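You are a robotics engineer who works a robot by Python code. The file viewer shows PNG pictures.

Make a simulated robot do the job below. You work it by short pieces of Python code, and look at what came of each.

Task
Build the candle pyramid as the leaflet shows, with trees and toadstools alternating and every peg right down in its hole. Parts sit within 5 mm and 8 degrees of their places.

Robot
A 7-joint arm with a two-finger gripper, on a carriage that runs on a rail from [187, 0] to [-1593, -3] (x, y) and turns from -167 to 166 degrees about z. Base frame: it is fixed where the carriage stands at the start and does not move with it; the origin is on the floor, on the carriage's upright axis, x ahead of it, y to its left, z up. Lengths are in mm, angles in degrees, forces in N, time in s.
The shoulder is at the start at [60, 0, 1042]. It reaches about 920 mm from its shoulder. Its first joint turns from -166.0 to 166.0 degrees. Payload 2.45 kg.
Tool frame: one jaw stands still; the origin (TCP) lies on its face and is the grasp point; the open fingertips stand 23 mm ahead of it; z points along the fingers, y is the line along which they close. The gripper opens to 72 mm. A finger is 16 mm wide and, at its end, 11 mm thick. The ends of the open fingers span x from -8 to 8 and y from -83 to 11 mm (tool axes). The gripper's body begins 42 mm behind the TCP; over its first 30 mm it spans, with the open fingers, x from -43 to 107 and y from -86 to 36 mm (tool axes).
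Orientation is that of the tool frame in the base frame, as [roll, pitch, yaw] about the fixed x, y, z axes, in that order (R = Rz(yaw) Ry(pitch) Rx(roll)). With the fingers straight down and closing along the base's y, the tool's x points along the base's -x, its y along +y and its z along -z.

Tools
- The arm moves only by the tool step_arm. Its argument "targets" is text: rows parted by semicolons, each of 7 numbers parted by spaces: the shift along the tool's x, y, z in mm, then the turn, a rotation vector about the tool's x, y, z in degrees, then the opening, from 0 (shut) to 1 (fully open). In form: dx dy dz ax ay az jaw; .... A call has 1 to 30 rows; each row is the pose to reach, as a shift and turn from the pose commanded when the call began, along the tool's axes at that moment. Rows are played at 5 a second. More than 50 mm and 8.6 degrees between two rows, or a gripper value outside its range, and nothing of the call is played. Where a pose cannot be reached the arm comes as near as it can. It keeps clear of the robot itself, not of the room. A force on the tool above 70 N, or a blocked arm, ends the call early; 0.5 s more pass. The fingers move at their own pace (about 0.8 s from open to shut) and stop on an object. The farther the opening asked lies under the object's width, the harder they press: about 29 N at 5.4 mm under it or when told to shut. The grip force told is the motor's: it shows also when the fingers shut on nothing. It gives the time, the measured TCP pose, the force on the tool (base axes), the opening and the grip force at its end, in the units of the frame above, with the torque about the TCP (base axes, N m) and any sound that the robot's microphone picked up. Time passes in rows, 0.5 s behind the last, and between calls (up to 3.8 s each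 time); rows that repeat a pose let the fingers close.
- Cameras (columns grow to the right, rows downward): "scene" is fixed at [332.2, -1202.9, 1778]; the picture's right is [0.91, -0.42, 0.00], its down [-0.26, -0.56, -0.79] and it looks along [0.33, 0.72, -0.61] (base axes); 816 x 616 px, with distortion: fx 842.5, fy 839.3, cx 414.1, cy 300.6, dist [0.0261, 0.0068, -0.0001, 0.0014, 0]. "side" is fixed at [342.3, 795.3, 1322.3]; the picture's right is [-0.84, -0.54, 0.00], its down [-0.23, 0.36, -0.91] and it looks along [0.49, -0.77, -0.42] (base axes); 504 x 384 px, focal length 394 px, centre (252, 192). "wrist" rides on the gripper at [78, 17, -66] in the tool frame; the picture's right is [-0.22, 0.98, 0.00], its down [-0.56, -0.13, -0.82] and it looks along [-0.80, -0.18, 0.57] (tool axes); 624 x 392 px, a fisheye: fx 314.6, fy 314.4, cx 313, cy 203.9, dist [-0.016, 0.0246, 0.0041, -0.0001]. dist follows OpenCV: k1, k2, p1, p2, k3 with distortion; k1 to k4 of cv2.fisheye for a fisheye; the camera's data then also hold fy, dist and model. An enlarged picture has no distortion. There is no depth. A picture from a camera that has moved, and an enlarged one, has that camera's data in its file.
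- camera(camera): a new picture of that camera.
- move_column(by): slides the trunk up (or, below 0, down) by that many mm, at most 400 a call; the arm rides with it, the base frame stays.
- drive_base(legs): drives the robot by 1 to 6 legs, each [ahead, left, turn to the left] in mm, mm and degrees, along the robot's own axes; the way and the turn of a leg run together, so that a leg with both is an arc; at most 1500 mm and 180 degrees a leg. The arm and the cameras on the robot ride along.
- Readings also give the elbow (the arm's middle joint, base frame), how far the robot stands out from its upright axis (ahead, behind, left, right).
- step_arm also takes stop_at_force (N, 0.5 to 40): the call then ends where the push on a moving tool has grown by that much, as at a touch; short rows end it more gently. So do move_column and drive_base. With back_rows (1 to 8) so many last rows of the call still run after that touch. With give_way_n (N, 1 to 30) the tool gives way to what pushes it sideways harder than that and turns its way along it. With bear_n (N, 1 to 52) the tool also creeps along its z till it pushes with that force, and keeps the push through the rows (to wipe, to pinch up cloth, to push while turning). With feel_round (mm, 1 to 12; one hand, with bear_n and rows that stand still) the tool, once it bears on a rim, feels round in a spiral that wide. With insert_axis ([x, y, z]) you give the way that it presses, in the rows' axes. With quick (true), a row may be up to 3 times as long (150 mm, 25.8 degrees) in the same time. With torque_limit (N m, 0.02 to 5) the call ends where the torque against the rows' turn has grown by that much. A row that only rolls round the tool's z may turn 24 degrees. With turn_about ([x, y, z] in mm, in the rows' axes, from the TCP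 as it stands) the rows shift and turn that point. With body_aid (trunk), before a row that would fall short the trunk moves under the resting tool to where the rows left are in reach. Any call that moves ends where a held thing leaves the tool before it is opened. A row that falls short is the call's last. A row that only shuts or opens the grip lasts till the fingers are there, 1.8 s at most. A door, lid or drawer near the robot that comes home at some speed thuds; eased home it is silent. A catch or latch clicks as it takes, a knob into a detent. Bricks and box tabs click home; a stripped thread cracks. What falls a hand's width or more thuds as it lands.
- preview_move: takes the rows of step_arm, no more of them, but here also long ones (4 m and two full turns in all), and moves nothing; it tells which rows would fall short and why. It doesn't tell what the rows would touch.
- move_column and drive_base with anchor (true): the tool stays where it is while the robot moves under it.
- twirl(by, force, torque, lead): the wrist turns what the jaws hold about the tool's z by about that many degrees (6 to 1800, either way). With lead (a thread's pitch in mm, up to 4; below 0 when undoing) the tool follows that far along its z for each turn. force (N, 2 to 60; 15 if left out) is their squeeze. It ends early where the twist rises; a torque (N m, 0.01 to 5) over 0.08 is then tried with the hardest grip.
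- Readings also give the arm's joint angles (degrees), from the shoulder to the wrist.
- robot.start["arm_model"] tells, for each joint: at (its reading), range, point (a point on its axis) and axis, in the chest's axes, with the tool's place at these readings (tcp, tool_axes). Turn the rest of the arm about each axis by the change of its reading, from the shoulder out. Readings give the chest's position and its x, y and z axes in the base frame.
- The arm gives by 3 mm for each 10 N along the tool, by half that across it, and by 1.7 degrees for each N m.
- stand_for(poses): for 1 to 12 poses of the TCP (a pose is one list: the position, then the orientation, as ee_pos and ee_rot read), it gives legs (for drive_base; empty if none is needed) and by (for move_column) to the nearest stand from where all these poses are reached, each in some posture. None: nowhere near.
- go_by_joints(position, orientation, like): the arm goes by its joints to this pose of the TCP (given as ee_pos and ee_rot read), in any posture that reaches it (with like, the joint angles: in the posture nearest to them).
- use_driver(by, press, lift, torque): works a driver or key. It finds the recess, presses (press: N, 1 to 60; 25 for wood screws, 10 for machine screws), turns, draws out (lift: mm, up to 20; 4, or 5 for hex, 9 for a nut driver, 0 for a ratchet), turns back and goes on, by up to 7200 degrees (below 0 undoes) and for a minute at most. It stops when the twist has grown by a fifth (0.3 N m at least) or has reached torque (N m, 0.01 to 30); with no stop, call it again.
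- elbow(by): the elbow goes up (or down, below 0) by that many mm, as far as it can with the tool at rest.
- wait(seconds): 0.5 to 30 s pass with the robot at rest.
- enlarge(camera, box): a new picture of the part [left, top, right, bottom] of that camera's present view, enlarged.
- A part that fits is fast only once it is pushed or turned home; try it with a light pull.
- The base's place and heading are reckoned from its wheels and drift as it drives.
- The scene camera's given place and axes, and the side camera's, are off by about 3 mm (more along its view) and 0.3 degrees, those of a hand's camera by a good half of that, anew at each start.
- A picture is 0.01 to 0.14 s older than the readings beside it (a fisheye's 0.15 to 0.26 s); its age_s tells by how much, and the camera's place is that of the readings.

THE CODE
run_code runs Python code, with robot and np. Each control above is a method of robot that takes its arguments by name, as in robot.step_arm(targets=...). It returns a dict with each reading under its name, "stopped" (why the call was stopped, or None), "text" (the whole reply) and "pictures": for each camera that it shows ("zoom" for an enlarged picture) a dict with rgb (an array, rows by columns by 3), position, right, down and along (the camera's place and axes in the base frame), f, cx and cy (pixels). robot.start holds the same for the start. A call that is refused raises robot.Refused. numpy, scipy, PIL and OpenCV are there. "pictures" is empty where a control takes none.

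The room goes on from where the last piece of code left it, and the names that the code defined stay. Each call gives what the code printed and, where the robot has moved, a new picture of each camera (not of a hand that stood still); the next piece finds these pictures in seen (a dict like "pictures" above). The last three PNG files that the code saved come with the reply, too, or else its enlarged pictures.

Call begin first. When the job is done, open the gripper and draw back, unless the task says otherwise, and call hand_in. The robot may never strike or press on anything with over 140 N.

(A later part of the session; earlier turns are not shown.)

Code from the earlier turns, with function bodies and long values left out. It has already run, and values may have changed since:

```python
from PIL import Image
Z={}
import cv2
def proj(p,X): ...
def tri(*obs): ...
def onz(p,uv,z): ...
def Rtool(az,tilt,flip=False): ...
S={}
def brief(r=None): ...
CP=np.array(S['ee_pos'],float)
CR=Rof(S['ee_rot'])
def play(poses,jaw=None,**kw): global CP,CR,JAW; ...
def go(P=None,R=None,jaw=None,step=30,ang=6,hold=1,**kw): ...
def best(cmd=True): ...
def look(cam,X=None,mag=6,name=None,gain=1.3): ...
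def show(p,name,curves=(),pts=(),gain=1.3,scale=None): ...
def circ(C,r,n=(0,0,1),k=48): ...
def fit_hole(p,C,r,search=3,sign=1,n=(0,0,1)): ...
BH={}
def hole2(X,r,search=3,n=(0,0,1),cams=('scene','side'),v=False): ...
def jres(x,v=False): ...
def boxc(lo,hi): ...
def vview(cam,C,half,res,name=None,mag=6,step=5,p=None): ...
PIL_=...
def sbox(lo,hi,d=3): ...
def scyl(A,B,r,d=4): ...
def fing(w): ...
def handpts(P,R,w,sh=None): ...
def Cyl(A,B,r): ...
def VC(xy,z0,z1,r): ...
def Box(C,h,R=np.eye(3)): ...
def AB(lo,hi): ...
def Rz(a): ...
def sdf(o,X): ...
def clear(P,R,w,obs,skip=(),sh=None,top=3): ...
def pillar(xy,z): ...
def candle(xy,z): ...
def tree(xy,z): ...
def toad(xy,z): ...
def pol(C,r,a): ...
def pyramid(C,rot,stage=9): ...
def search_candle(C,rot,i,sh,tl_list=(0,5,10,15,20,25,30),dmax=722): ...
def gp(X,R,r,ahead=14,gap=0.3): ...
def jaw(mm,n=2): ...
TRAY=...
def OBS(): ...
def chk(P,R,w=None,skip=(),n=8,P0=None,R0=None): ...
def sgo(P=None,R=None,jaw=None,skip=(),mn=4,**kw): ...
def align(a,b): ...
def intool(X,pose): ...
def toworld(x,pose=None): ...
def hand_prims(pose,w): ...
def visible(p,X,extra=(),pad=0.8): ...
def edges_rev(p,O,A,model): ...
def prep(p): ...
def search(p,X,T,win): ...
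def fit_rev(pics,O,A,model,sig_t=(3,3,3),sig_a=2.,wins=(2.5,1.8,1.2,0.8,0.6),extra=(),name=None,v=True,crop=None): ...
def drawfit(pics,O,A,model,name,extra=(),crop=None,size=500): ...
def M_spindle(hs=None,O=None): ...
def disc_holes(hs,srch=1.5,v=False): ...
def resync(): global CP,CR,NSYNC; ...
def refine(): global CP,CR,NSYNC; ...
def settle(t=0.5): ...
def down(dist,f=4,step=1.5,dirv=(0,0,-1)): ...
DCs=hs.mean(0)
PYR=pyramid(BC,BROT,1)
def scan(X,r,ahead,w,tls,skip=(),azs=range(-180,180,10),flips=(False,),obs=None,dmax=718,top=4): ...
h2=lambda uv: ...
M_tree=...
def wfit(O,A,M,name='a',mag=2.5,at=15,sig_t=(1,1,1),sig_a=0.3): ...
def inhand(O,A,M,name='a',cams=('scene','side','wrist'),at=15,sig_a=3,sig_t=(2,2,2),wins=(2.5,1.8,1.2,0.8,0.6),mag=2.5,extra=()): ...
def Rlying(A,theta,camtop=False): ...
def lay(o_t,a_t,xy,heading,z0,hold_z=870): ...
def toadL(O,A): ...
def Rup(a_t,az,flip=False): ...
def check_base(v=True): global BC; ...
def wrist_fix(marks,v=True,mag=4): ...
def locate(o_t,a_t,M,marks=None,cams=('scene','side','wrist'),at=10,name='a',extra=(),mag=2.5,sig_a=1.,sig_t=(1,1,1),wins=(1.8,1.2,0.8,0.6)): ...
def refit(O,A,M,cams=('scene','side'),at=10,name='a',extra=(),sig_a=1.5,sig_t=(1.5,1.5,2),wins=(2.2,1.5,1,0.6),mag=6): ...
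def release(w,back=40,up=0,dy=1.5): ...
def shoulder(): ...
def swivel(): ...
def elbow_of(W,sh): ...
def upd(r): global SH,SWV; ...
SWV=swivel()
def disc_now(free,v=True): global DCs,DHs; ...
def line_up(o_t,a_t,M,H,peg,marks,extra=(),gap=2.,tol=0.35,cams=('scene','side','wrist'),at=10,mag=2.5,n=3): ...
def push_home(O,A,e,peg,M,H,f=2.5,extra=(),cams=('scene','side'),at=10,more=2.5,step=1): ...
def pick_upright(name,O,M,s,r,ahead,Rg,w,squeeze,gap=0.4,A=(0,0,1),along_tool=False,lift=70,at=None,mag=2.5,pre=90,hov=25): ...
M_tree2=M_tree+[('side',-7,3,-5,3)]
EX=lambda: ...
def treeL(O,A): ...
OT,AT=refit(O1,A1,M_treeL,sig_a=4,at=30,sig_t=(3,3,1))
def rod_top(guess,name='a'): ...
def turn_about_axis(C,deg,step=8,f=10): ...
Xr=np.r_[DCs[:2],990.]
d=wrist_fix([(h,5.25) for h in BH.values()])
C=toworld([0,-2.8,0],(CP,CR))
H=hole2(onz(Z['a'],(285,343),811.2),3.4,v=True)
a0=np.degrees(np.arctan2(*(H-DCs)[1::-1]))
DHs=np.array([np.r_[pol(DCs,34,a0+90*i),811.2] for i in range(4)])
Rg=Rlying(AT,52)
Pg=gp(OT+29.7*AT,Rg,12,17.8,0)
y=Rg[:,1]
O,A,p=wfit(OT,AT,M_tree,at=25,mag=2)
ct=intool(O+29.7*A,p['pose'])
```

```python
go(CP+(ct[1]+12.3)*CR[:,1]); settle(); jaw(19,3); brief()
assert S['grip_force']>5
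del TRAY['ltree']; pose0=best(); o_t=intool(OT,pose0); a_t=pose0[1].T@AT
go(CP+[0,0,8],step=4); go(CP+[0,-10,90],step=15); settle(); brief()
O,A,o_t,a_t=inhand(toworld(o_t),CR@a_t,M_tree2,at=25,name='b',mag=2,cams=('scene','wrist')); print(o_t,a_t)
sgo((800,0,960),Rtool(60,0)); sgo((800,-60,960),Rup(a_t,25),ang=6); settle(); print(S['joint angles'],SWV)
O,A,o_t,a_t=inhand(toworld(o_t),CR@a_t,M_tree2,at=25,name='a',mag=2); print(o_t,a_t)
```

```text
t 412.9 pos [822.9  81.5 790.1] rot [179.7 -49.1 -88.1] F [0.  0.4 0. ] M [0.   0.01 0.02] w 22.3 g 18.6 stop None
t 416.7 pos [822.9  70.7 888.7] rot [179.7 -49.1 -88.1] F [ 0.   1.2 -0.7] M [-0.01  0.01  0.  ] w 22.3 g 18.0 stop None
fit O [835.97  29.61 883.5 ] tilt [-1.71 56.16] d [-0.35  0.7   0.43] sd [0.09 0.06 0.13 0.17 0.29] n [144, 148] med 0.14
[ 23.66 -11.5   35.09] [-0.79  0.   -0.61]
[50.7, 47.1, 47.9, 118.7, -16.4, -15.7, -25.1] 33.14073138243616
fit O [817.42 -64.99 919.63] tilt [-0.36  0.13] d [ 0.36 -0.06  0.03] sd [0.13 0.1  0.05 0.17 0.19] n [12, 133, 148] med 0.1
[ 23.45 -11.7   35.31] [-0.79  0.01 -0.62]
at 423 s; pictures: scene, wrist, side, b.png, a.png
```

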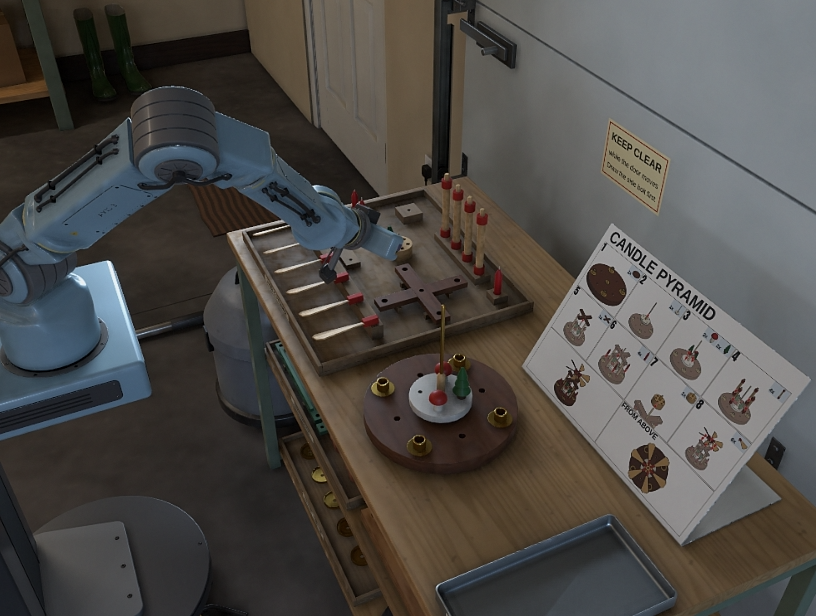

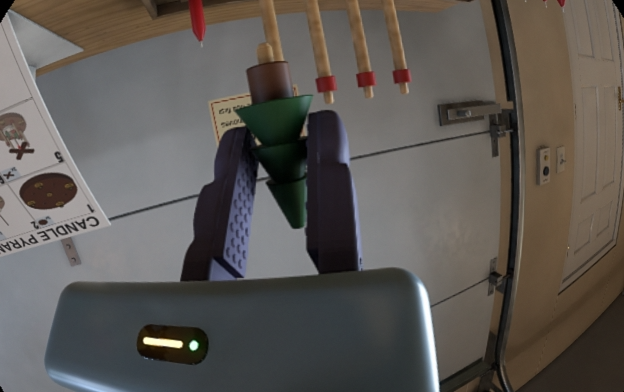

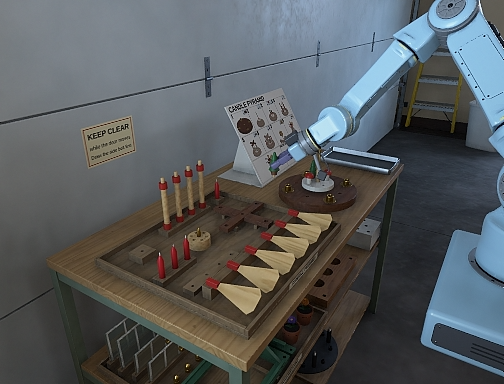

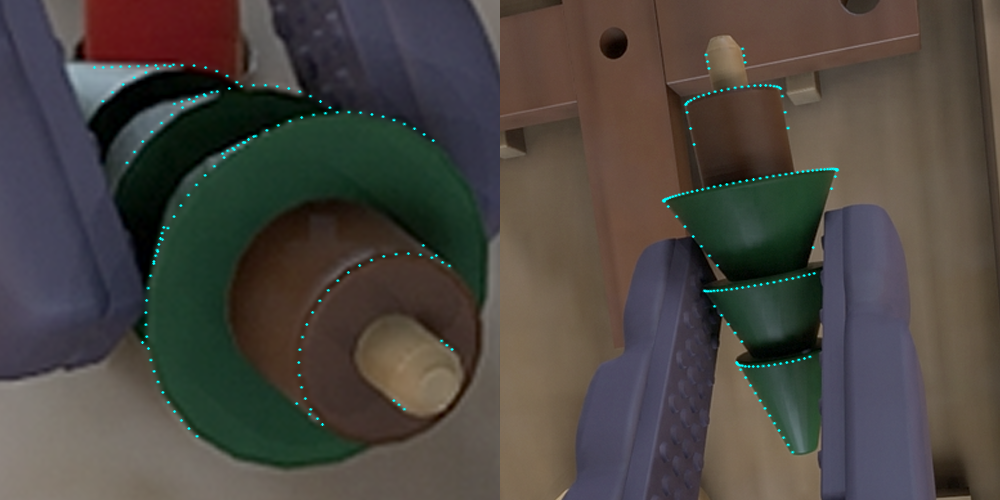

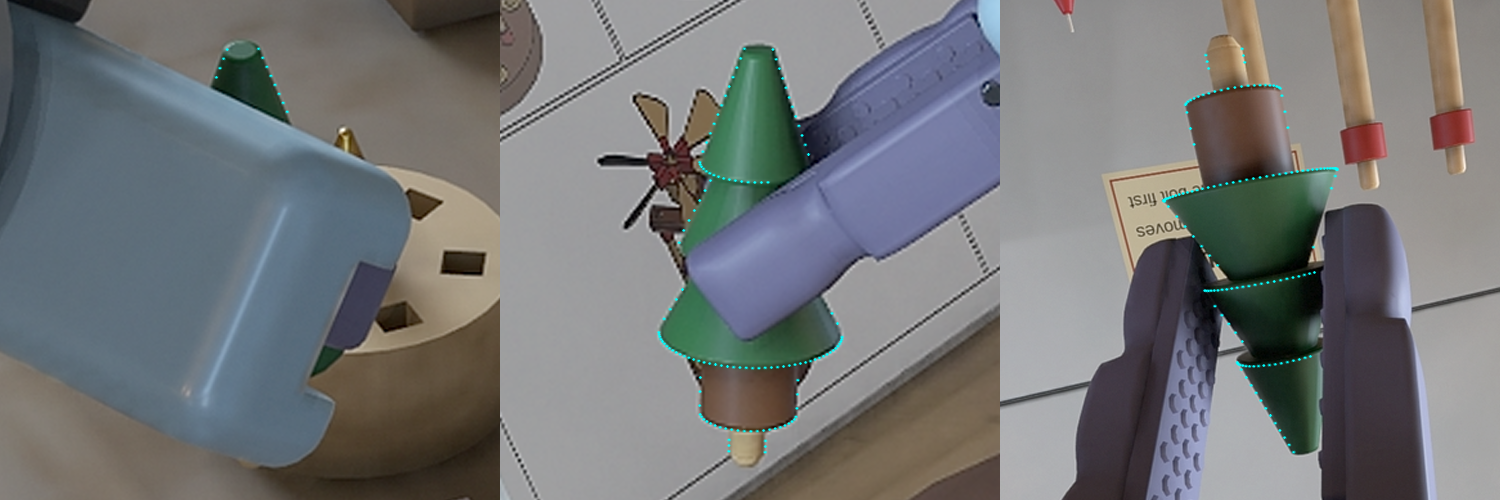

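```python
check_base(); disc_now([0]); H=DHs[0].copy()
R=Rup(a_t,a0-180); P=H+[0,0,14]-R@o_t; out=np.r_[pol([0,0],1,a0),0]
print(clear(P-[0,0,14],R,31,OBS()))
sgo((720,-180,950),Rup(a_t,-10),ang=5); print(S['joint angles'],SWV); sgo(P+40*out+[0,0,40],R,ang=5); settle(); print(S['joint angles'],SWV); sgo(P+10*out+[0,0,10],step=15); sgo(P,step=10); settle()
O,A,e=line_up(o_t,a_t,M_tree2,H,10,None,extra=EX(),at=22,mag=2,tol=0.45,cams=('scene','side'))
```

```text
base shift [0.02 0.17] 4
0 [np.True_, np.False_] [-0.1  -0.05  0.  ] [1.02, 0.45]
(455, [(9.1, 'mov', 'figB'), (11.3, 'fix', 'figA'), (12.9, 'mov', 'figB')])
[51.3, 37.1, 32.6, 132.9, 11.8, -40.8, -14.0] 19.033527598940925
[42.6, 43.7, 21.4, 125.5, 35.9, -50.8, -9.8] 14.526499152441565
fit O [ 766.39 -300.03  825.8 ] tilt [-0.33 -0.09] d [0.65 0.37 0.12] sd [0.11 0.15 0.07 0.28 0.19] n [125, 83] med 0.08
  tip - hole [ 1.13 -0.1   4.62] tilt [-0.33 -0.09]
fit O [ 765.04 -299.26  823.33] tilt [-0.44 -0.2 ] d [0.48 0.96 0.86] sd [0.11 0.15 0.07 0.28 0.19] n [123, 81] med 0.09
  tip - hole [-0.2   0.7   2.15] tilt [-0.44 -0.2 ]
fit O [ 765.46 -299.89  822.96] tilt [-0.38 -0.11] d [0.55 1.25 0.74] sd [0.11 0.15 0.07 0.28 0.19] n [123, 82] med 0.08
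  tip - hole [0.21 0.05 1.78] tilt [-0.38 -0.11]
at 434 s; pictures: scene, wrist, side, a.png
```

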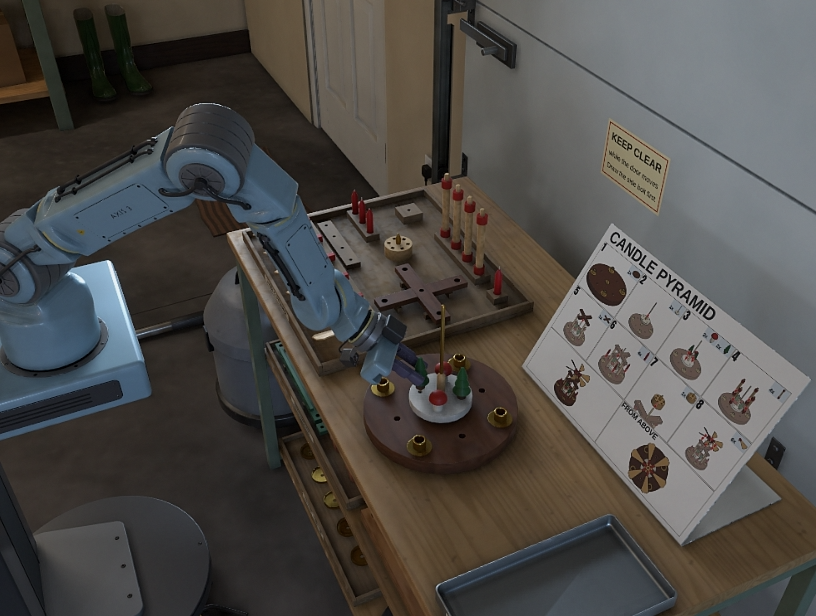

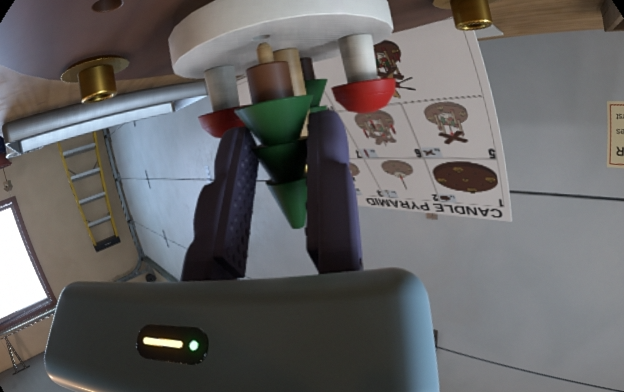

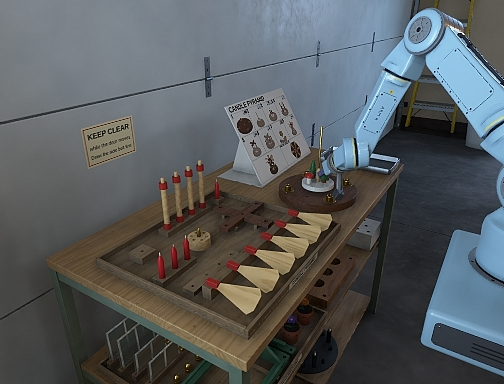

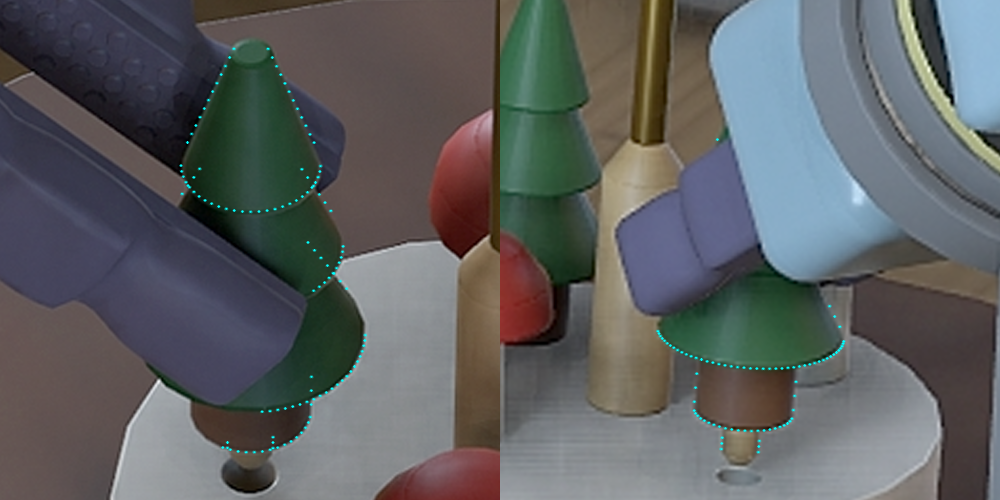

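```python
O,A=push_home(O,A,e,10,M_tree,H,extra=EX(),at=22)
if O[2]-H[2]<1.5:
    jaw(31,3); go(CP+1.5*CR[:,1]); go(CP+25*out+[0,0,3],step=8); settle(); PYR['figD']=tree(H,811.2)
    p=look('wrist',DCs+[0,0,8],2.2); im=show(p,None); Image.fromarray(cv2.resize(im[::-1,::-1],None,fx=1.7,fy=1.7,interpolation=cv2.INTER_CUBIC)).save('b.png')
    sgo(CP+30*out+[0,0,60]); sgo((680,-150,1000),Rtool(-10,35),ang=5); settle()
    O,A=refit(H,[0,0,1],M_tree,extra=PYR['spindle'][1:],at=22); print(O-H); print(S['joint angles'],SWV)
```

```text
>> stopped in row 15: the force on the tool changed by as much as was asked; the commanded pose now lies on the row's line, as far along as the tool got
went 11.29 F [-0.3, -0.1, 0.2] stop stopped in row 15: the force on the tool changed by as much as was asked; the commanded pose now lies on the row's line, as far along as the tool got
fit O [ 764.8  -300.28  811.48] tilt [-0.35 -0.26] d [ 0.14 -0.41 -0.57] sd [0.14 0.17 0.07 0.3  0.22] n [117, 75] med 0.09
  seat [-0.52 -0.36  0.3 ]
fit O [ 764.73 -300.68  811.46] tilt [-0.14  0.05] d [-0.59 -0.76  0.28] sd [0.11 0.15 0.06 0.24 0.17] n [187, 187] med 0.12
[-0.59 -0.76  0.28]
[43.2, 21.0, 25.6, 132.1, 20.6, -6.9, -29.7] 9.43846556692735
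at 445 s; pictures: scene, wrist, side, b.png, a.png
```

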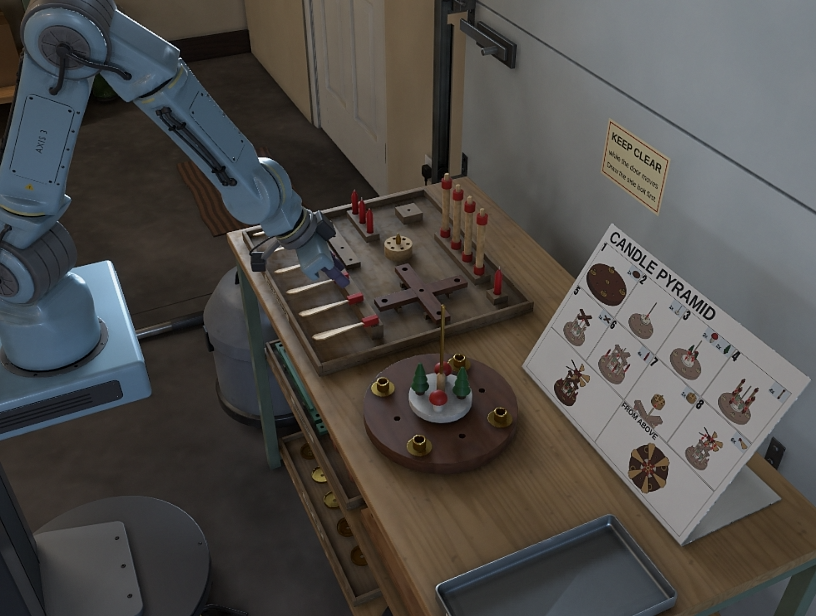

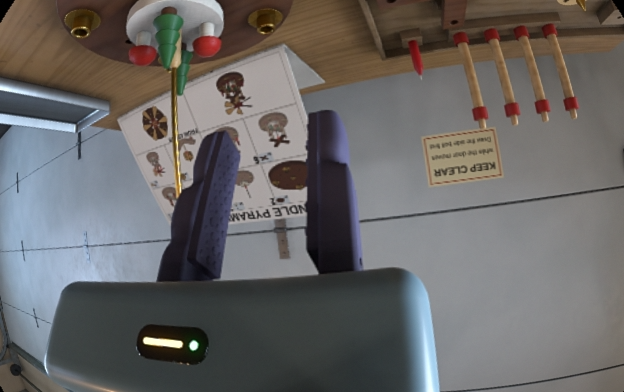

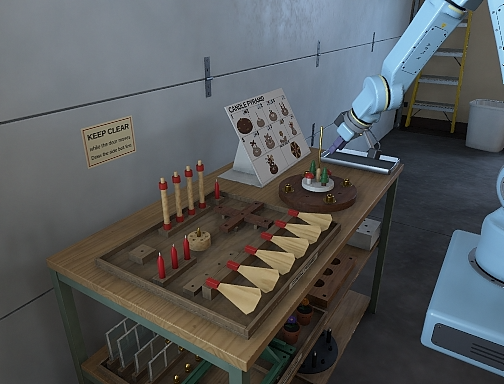

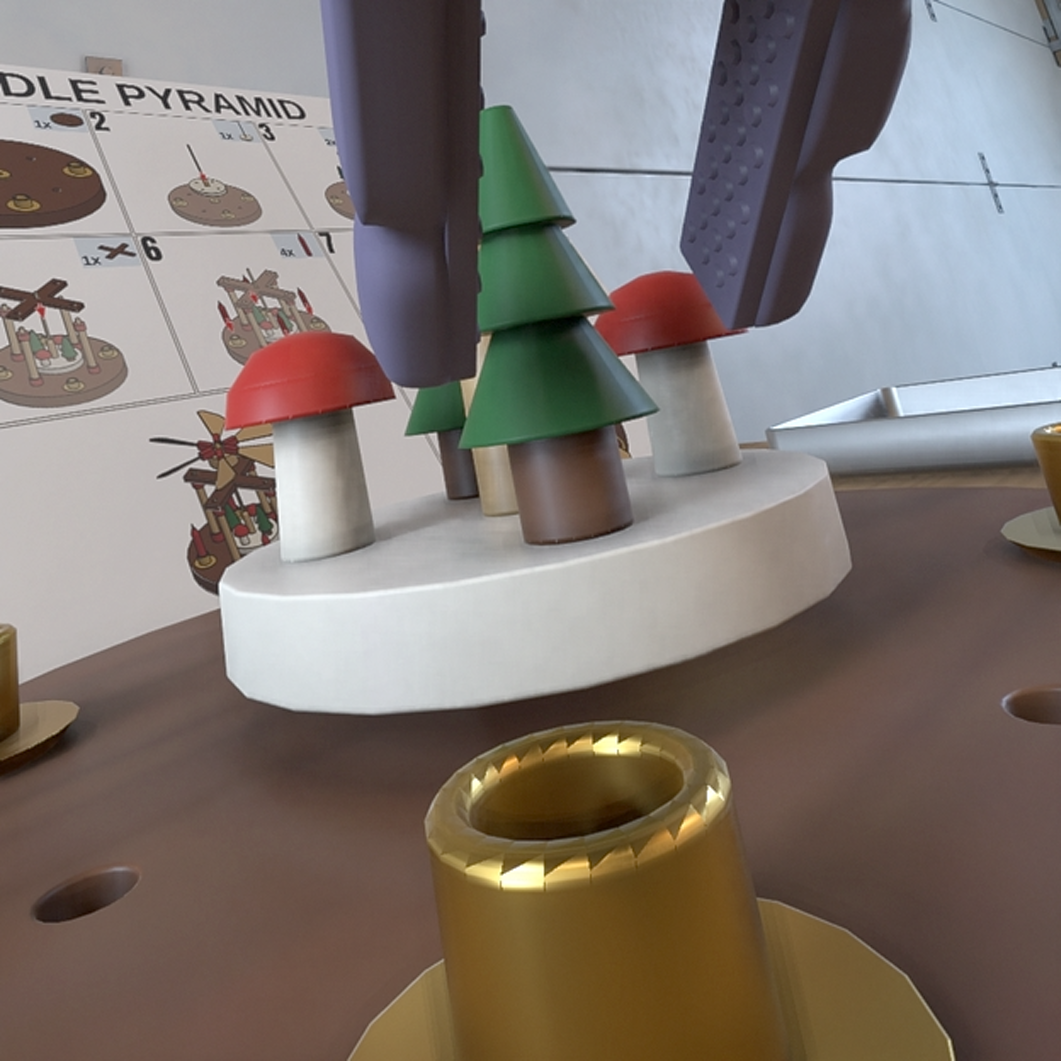

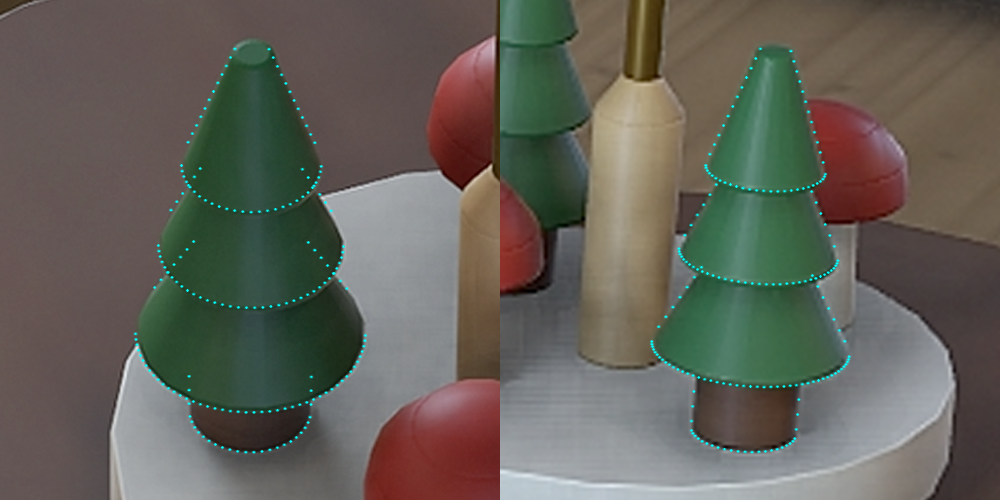

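```python
M_pil=[('rim',0,11,-85,85),('side',1,11,15,11),('side',24,7.5,108,7.5),('rim',120,11,-85,85),('side',121,11,135,11),('side',139,5,147,5)]
PO=[]
for i in range(4):
    X=np.r_[PIL_[i][:2],783.4]; ex=[o for k in range(4) if k!=i for o in TRAY['P%d'%(k+1)]]
    O,A=refit(X,[0,0,1],M_pil,at=75,sig_a=0.5,extra=ex,mag=4.5); PO.append((O,A)); TRAY['P%d'%(i+1)]=pillar(O,O[2])
for k in ('hB','hD','hA','hC'):
    print(k); obs=OBS(); scan(np.r_[BH[k][:2],788.2+128],11,12,30,(32,),azs=range(-150,120,10),obs=obs,top=9); PYR['pil_'+k]=pillar(BH[k],788.2)
for k in BH: del PYR['pil_'+k]
```

```text
fit O [1032.03  136.76  784.02] tilt [-0.16  0.08] d [ 0.57 -0.34  0.62] sd [0.08 0.1  0.1  0.07 0.06] n [222, 222] med 0.14
fit O [1032.03   86.82  784.09] tilt [-0.13  0.06] d [ 0.17 -0.44  0.69] sd [0.08 0.11 0.1  0.07 0.06] n [222, 222] med 0.12
fit O [1032.12   36.8   784.12] tilt [-0.12  0.06] d [ 0.06 -0.81  0.72] sd [0.08 0.11 0.09 0.07 0.06] n [222, 222] med 0.12
fit O [1032.18  -13.06  784.21] tilt [-0.1   0.01] d [ 0.73 -0.61  0.81] sd [0.08 0.11 0.09 0.07 0.06] n [222, 222] med 0.12
hB
 tl 32 [(33.5, -110, False, 711, ('body', 'spindle')), (29.3, 70, False, 714, ('ring', 'spindle')), (21.9, -100, False, 693, ('body', 'spindle')), (19.7, 60, False, 696, ('ring', 'spindle')), (11.5, -90, False, 675, ('body', 'spindle')), (10.4, 50, False, 678, ('ring', 'spindle')), (6.8, -80, False, 658, ('body', 'spindle')), (4.4, -20, False, 602, ('body', 'spindle')), (3.2, -70, False, 642, ('body', 'spindle'))]
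hD
 tl 32 [(138.2, 70, False, 703, ('arm', 'spindle')), (134.5, 60, False, 686, ('arm', 'spindle')), (129.6, 50, False, 668, ('arm', 'spindle')), (123.8, 40, False, 650, ('arm', 'spindle')), (48.6, 20, False, 617, ('fix', 'spindle')), (48.2, 30, False, 633, ('fix', 'spindle')), (40.8, 10, False, 603, ('body', 'spindle')), (36.5, 0, False, 591, ('body', 'spindle')), (34.0, -10, False, 582, ('body', 'spindle'))]
hA
 tl 32 [(138.2, -110, False, 614, ('arm', 'spindle')), (134.5, -120, False, 632, ('arm', 'spindle')), (129.7, -130, False, 648, ('arm', 'spindle')), (123.8, -140, False, 662, ('arm', 'spindle')), (48.2, -150, False, 675, ('fix', 'spindle')), (47.1, -50, False, 517, ('mov', 'spindle')), (41.7, -40, False, 507, ('mov', 'figD')), (40.2, -30, False, 501, ('mov', 'figD')), (33.3, -20, False, 498, ('body', 'spindle'))]
hC
 tl 32 [(47.0, 40, False, 540, ('mov', 'spindle')), (43.6, 50, False, 557, ('mov', 'spindle')), (41.7, 60, False, 575, ('mov', 'spindle')), (39.2, -50, False, 476, ('fix', 'figD')), (37.8, -60, False, 486, ('fix', 'figD')), (37.4, -80, False, 513, ('fix', 'figD')), (37.2, -70, False, 499, ('fix', 'figD')), (30.7, 70, False, 593, ('body', 'pil_hD')), (30, -40, False, 470, '')]
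at 445 s; pictures: a.png
```

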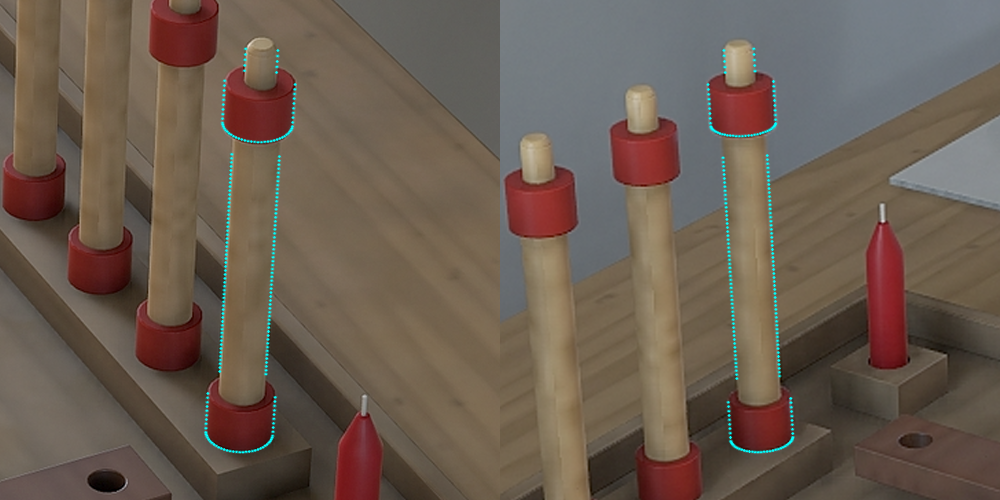

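```python
M_piltop=[('side',70,7.5,112,7.5),('rim',120,11,-85,85),('side',121,11,135,11),('side',139,5,147,5)]
def pick_pillar(i,az=0):
    name='P%d'%(i+1); O,A=PO[i]; O=O+[0,0,0.]; Rg=Rtool(az,32); y=Rg[:,1]; Pg=gp(O+128*A,Rg,11,12,0); bk=-Rg[:,2]
    sgo(Pg+2*y+70*bk+[0,0,20],Rg,jaw=32/72,ang=5); settle(); sgo(Pg+2.5*y+25*bk,mn=1.5); settle(); sgo(Pg+2*y,skip=(name,),mn=1.5,step=6); settle()
    O1,A1,p=wfit(O,A,M_piltop,at=120,mag=2); ct=intool(O1+128*A1,p['pose']); print('  in tool',ct,S['joint angles'])
    if abs(ct[1]+13)>2: raise Exception('unexpected offset')
    go(CP+(ct[1]+11.2)*y); settle(); jaw(15,3); brief()
    if S['grip_force']<4: raise Exception('no grip')
    pose=best(); TRAY.pop(name); o_t,a_t=intool(O,pose),pose[1].T@A
    r=down(22,6,step=2.5,dirv=(0,0,1))
    if r['stopped']: raise Exception('stuck')
    go(CP+[-10,0,15],step=10); sgo(CP+[-110,0,45],step=20); settle()
    return o_t,a_t
o_t,a_t=pick_pillar(3)
O,A,o_t,a_t=inhand(toworld(o_t),CR@a_t,M_pil,at=20,name='b',cams=('scene','side')); print(o_t,a_t)
vview('side',O,25,0.08,'c')
```

```text
fit O [1032.07  -14.24  783.22] tilt [-0.05  0.05] d [-0.11 -1.19 -0.99] sd [0.69 0.3  0.29 0.14 0.27] n [111] med 0.05
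  in tool [  0.32 -14.24  13.52] [-6.1, 64.2, -15.2, 54.1, 13.5, 37.0, -22.4]
t 455.1 pos [1024.8   -3.8  921.8] rot [179.9  31.9 179.9] F [ 0.  -0.3 -0.2] M [0.   0.   0.03] w 20.4 g 28.5 stop None
went 21.81 F [-0.3, -0.1, -0.5] stop None
fit O [913.23 -12.6  866.33] tilt [-0.04 -0.21] d [-0.33  0.3   0.12] sd [0.08 0.12 0.09 0.1  0.08] n [168, 187] med 0.07
[ 67.53  -9.5  120.71] [-0.53 -0.   -0.85]
at 461 s; pictures: scene, wrist, side, a.png, b.png, c.png
```

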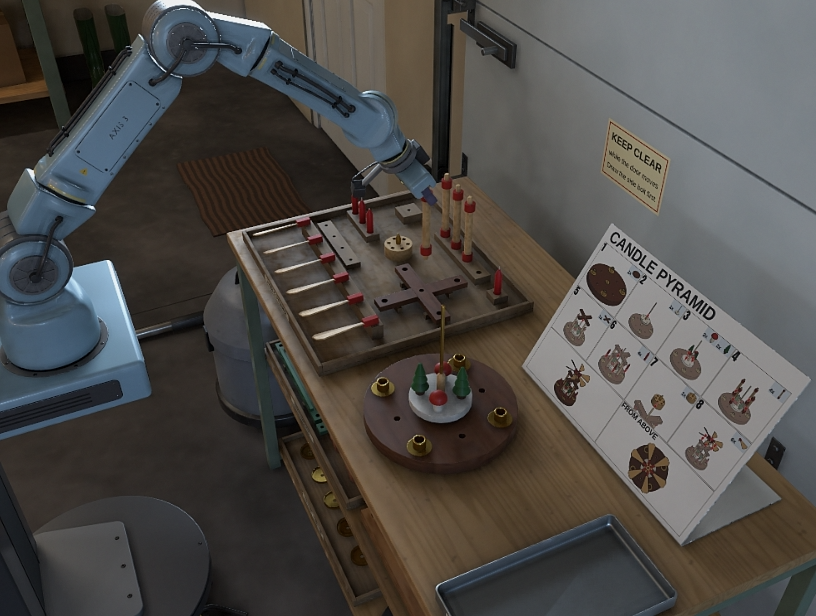

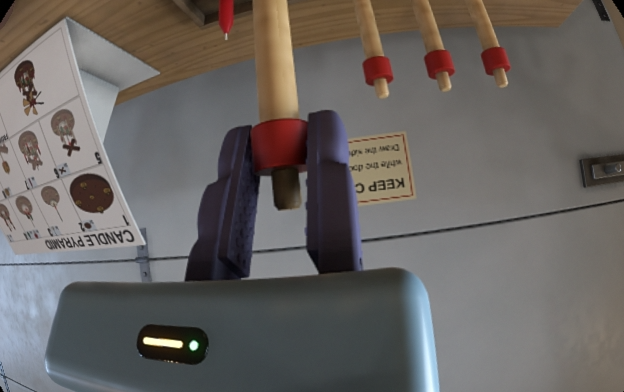

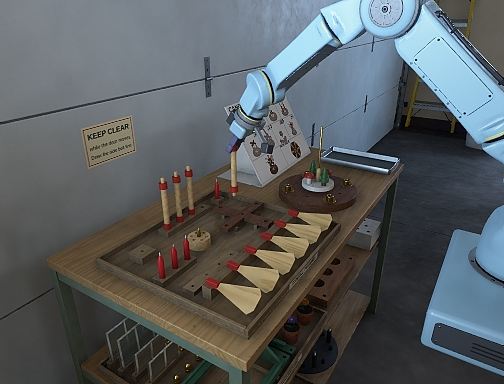

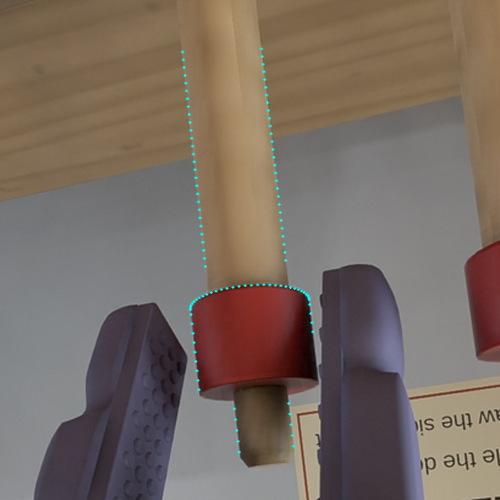

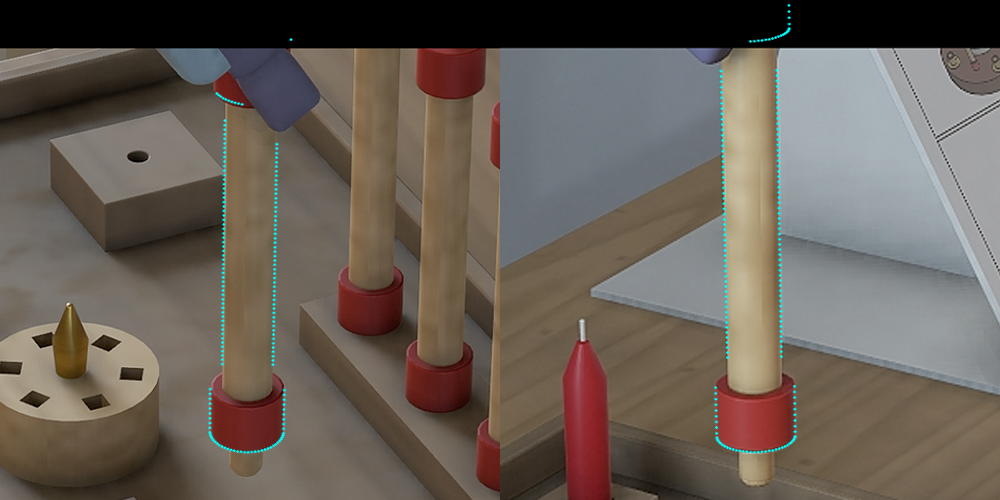

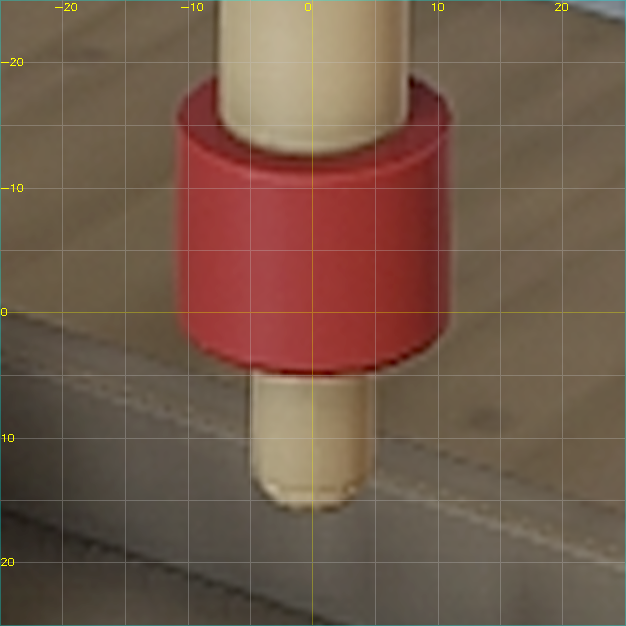

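```python
HELD=None
def hold_pts(o_t,a_t,segs):
    global HELD
    HELD=np.vstack([scyl(o_t+s0*a_t,o_t+s1*a_t,r,3) for s0,s1,r in segs])
_hp=handpts
def handpts(P,R,w,sh=None):
    H,d=_hp(P,R,w,sh)
    if HELD is not None: H['held']=P+HELD@R.T
    return H,d
PILSEG=[(-14,0,5),(0,16,11),(16,120,7.5),(120,136,11)]
hold_pts(o_t,a_t,PILSEG)
for k in ('figA','figB','figC','figD'): PYR[k+'_']=PYR.pop(k)
M_pil2=M_pil+[('side',-11,5,-6,5)]
def remeasure_hole(k):
    ps=[look(c,BH[k],6) for c in ('scene','side')]; ex=EX()+PYR['spindle'][:1]+PYR['cups']
    vis=[visible(p,circ(BH[k]+[0,0,.3],5.25,k=8),ex,0.2).all() for p in ps]; f=[fit_hole(p,BH[k],5.25,3) for p in ps]
    if all(vis): X=tri(*[(p,proj(p,q[0])) for p,q in zip(ps,f)])[0]
    elif any(vis): X=f[int(vis[1])][0]
    else: X=BH[k]
    print('hole',k,vis,X-BH[k],[round(float(q[2]),2) for q in f]); BH[k]=X; return X
check_base(); H=remeasure_hole('hB')
R=Rup(a_t,-100); P=H+[0,0,18]-R@o_t
print(clear(P,R,22,OBS()),clear(P-[0,0,18],R,32,OBS(),top=6))
sgo((860,-120,1000),Rup(a_t,-50),ang=6); sgo(P+[0,60,40],R,ang=6); settle(); print(S['joint angles'],SWV); sgo(P+[0,0,20],step=15); sgo(P,mn=2,step=8); settle()
O,A,e=line_up(o_t,a_t,M_pil2,H,14,None,extra=EX(),at=50,tol=0.35,cams=('scene','side'))
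```

```text
base shift [0.02 0.18] 3
hole hB [np.True_, np.True_] [ 0.04  0.   -0.01] [1.0, 0.46]
(693, [(3.9, 'held', 'base'), (16.3, 'held', 'spindle'), (21.3, 'body', 'spindle')]) (692, [(-11.3, 'held', 'base'), (11.2, 'held', 'table'), (16.3, 'held', 'spindle'), (21.3, 'body', 'spindle'), (31.7, 'held', 'figC_'), (34.7, 'held', 'figC_')])
[-9.1, 70.9, -66.1, 56.3, 8.6, 79.9, 43.8] -60.16564554671215
fit O [ 870.51 -319.06  805.62] tilt [ 0.19 -0.25] d [-0.26  1.25 -0.83] sd [0.07 0.11 0.09 0.09 0.06] n [197, 199] med 0.09
  tip - hole [-0.73  0.69  3.44] tilt [ 0.19 -0.25]
fit O [ 871.43 -319.49  804.56] tilt [ 0.16 -0.31] d [-0.03 -0.09 -0.77] sd [0.07 0.11 0.09 0.08 0.06] n [197, 197] med 0.09
  tip - hole [0.2  0.28 2.38] tilt [ 0.16 -0.31]
at 471 s; pictures: scene, wrist, side, a.png
```

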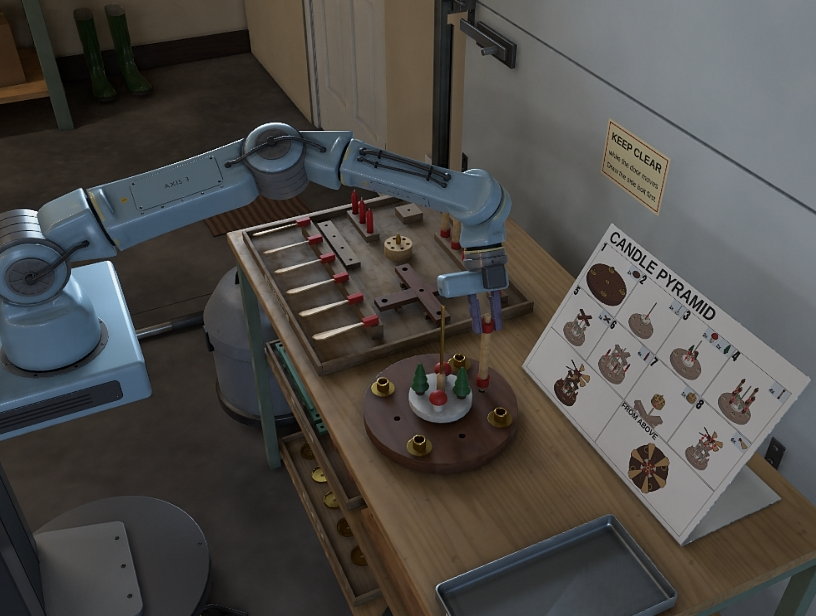

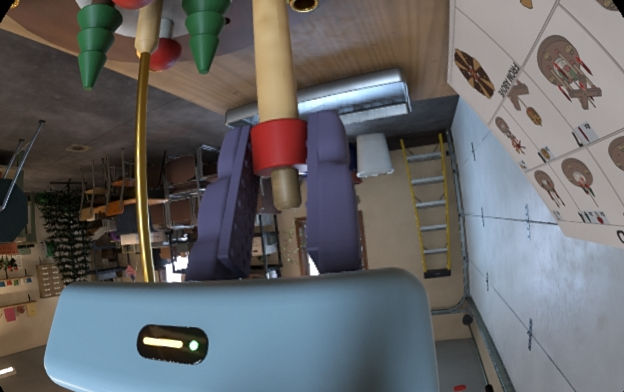

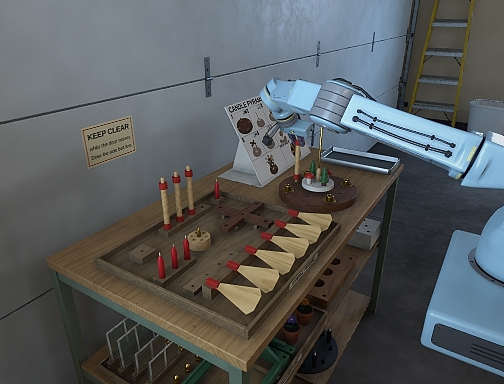

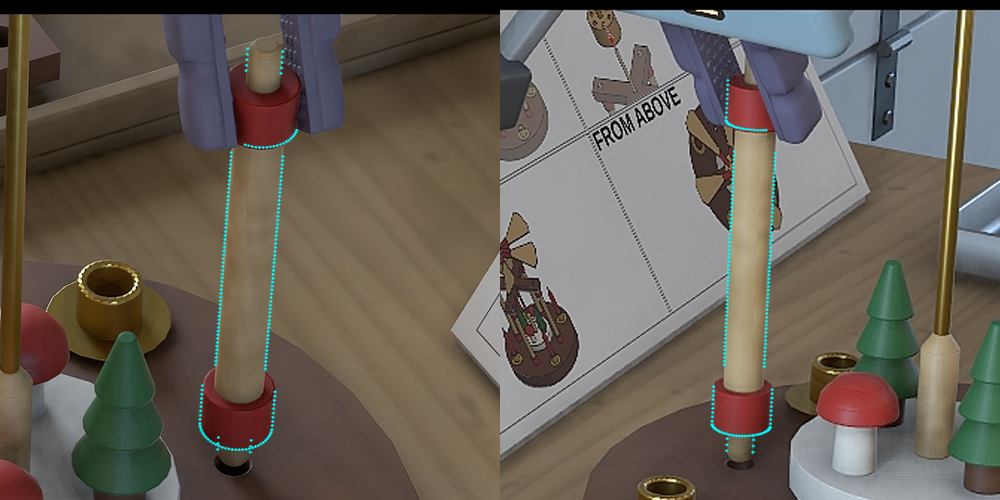

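```python
O,A=push_home(O,A,e,14,M_pil,H,f=4,extra=EX(),at=50)
def finish_pillar(k,O):
    global HELD
    HELD=None; jaw(32,3); go(CP+2*CR[:,1]); go(CP-45*CR[:,2],step=10); PYR['pil_'+k]=pillar(BH[k],788.2)
if O[2]-H[2]<1.2:
    finish_pillar('hB',O); sgo(CP+[0,70,40]); sgo((860,-60,1020),Rtool(-20,32)); settle()
    O,A=refit(H,[0,0,1],M_pil,at=70,extra=PYR['spindle'][1:]+PYR['figC_'],mag=5); print(O-H); print(S['joint angles'],SWV)
```

```text
>> stopped in row 19: the force on the tool changed by as much as was asked; the commanded pose now lies on the row's line, as far along as the tool got
went 15.5 F [0.1, -0.1, 0.3] stop stopped in row 19: the force on the tool changed by as much as was asked; the commanded pose now lies on the row's line, as far along as the tool got
fit O [ 870.96 -319.46  788.6 ] tilt [ 0.2  -0.22] d [-0.44  1.17  0.22] sd [0.07 0.11 0.1  0.09 0.06] n [191, 192] med 0.09
  seat [-0.23  0.23  0.42]
fit O [ 871.03 -319.24  788.21] tilt [-0.07 -0.01] d [-0.17  0.46  0.03] sd [0.07 0.12 0.1  0.08 0.05] n [222, 222] med 0.12
[-0.17  0.46  0.03]
[-17.1, 37.2, -29.6, 97.8, 19.8, 21.6, -9.2] -17.867030618965284
at 485 s; pictures: scene, wrist, side, a.png
```

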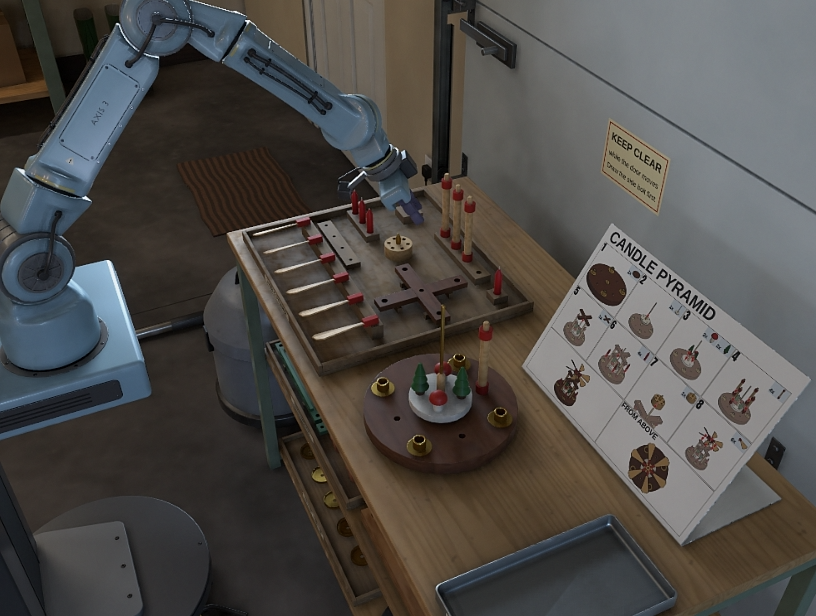

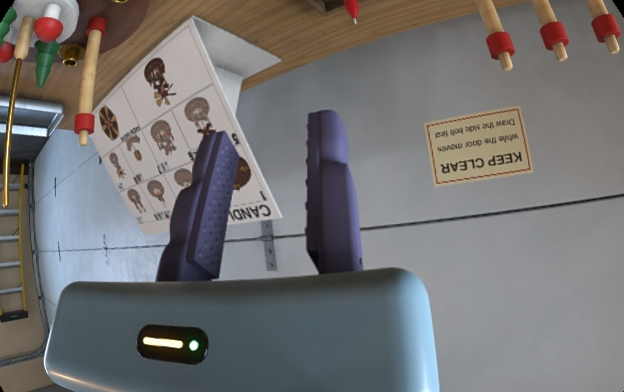

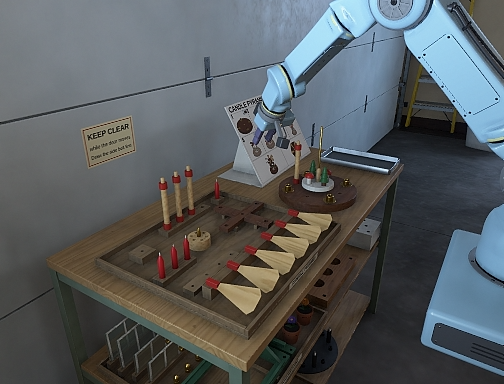

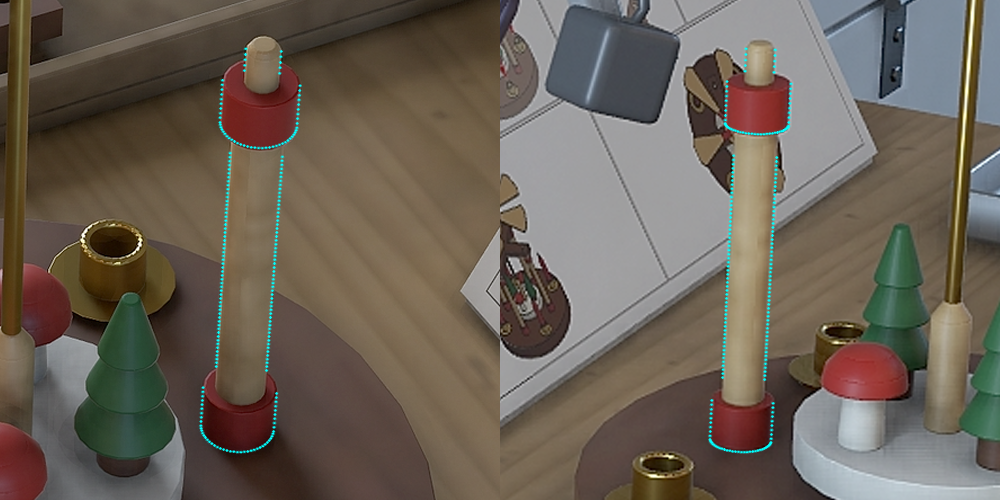

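```python
o_t,a_t=pick_pillar(2)
O,A,o_t,a_t=inhand(toworld(o_t),CR@a_t,M_pil2,at=45,name='b',cams=('scene','side')); print(o_t,a_t); hold_pts(o_t,a_t,PILSEG)
check_base(); H=remeasure_hole('hD')
R=Rup(a_t,0); P=H+[0,0,18]-R@o_t
print(clear(P-[0,0,18],R,32,OBS(),top=6))
sgo((690,-130,1010),Rup(a_t,0)); sgo((660,-400,990)); print(S['joint angles'],SWV); sgo(P+[-10,-15,35],R); settle(); sgo(P+[0,0,15],step=15); sgo(P,mn=2,step=8); settle(); print(S['joint angles'],SWV)
O,A,e=line_up(o_t,a_t,M_pil2,H,14,None,extra=EX()+PYR['spindle'][:1],at=50,tol=0.35,cams=('scene','side'))
```

```text
fit O [1032.19   35.69  783.72] tilt [-0.04  0.08] d [ 0.07 -1.12 -0.4 ] sd [0.69 0.3  0.29 0.14 0.27] n [111] med 0.05
  in tool [  0.97 -14.12  12.04] [-11.9, 65.4, -20.0, 52.5, 15.4, 38.6, -19.0]
t 493.5 pos [1025.8   46.5  922. ] rot [-179.9   31.8 -180. ] F [-0.1  0.   0.3] M [0.01 0.   0.01] w 20.3 g 28.0 stop None
went 22.44 F [0.1, 0.3, -0.7] stop None
fit O [911.75  37.28 866.17] tilt [-0.08 -0.17] d [-0.41 -0.4   0.02] sd [0.07 0.11 0.09 0.09 0.07] n [177, 194] med 0.08
[ 67.93  -9.91 120.13] [-0.53 -0.   -0.85]
base shift [0.  0.1] 2
hole hD [np.True_, np.False_] [ 0.   -0.15  0.  ] [0.74, 0.05]
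(592, [(-11.3, 'held', 'base'), (11.2, 'held', 'table'), (16.2, 'held', 'spindle'), (31.6, 'held', 'figB_'), (35.6, 'held', 'figB_'), (35.9, 'held', 'figB_')])
[72.4, 38.6, 30.5, 102.4, 8.3, 26.6, -70.8] 18.341818043051468
[53.6, 49.9, 21.4, 84.5, 4.9, 27.8, -59.9] 16.349520660166235
fit O [ 793.25 -396.79  804.56] tilt [-0.06 -0.16] d [ 0.24  0.79 -0.57] sd [0.1  0.17 0.19 0.16 0.08] n [143, 124] med 0.06
  tip - hole [0.37 0.71 2.31] tilt [-0.06 -0.16]
fit O [ 793.34 -396.9   804.62] tilt [-0.07 -0.17] d [ 0.43  0.91 -0.37] sd [0.09 0.17 0.19 0.16 0.08] n [143, 124] med 0.06
  tip - hole [0.46 0.59 2.37] tilt [-0.07 -0.17]
fit O [ 792.94 -397.81  804.55] tilt [-0.07 -0.18] d [-0.02  0.62 -0.62] sd [0.09 0.17 0.19 0.15 0.08] n [144, 126] med 0.06
  tip - hole [ 0.06 -0.31  2.3 ] tilt [-0.07 -0.18]
at 512 s; pictures: scene, wrist, side, b.png, a.png
```

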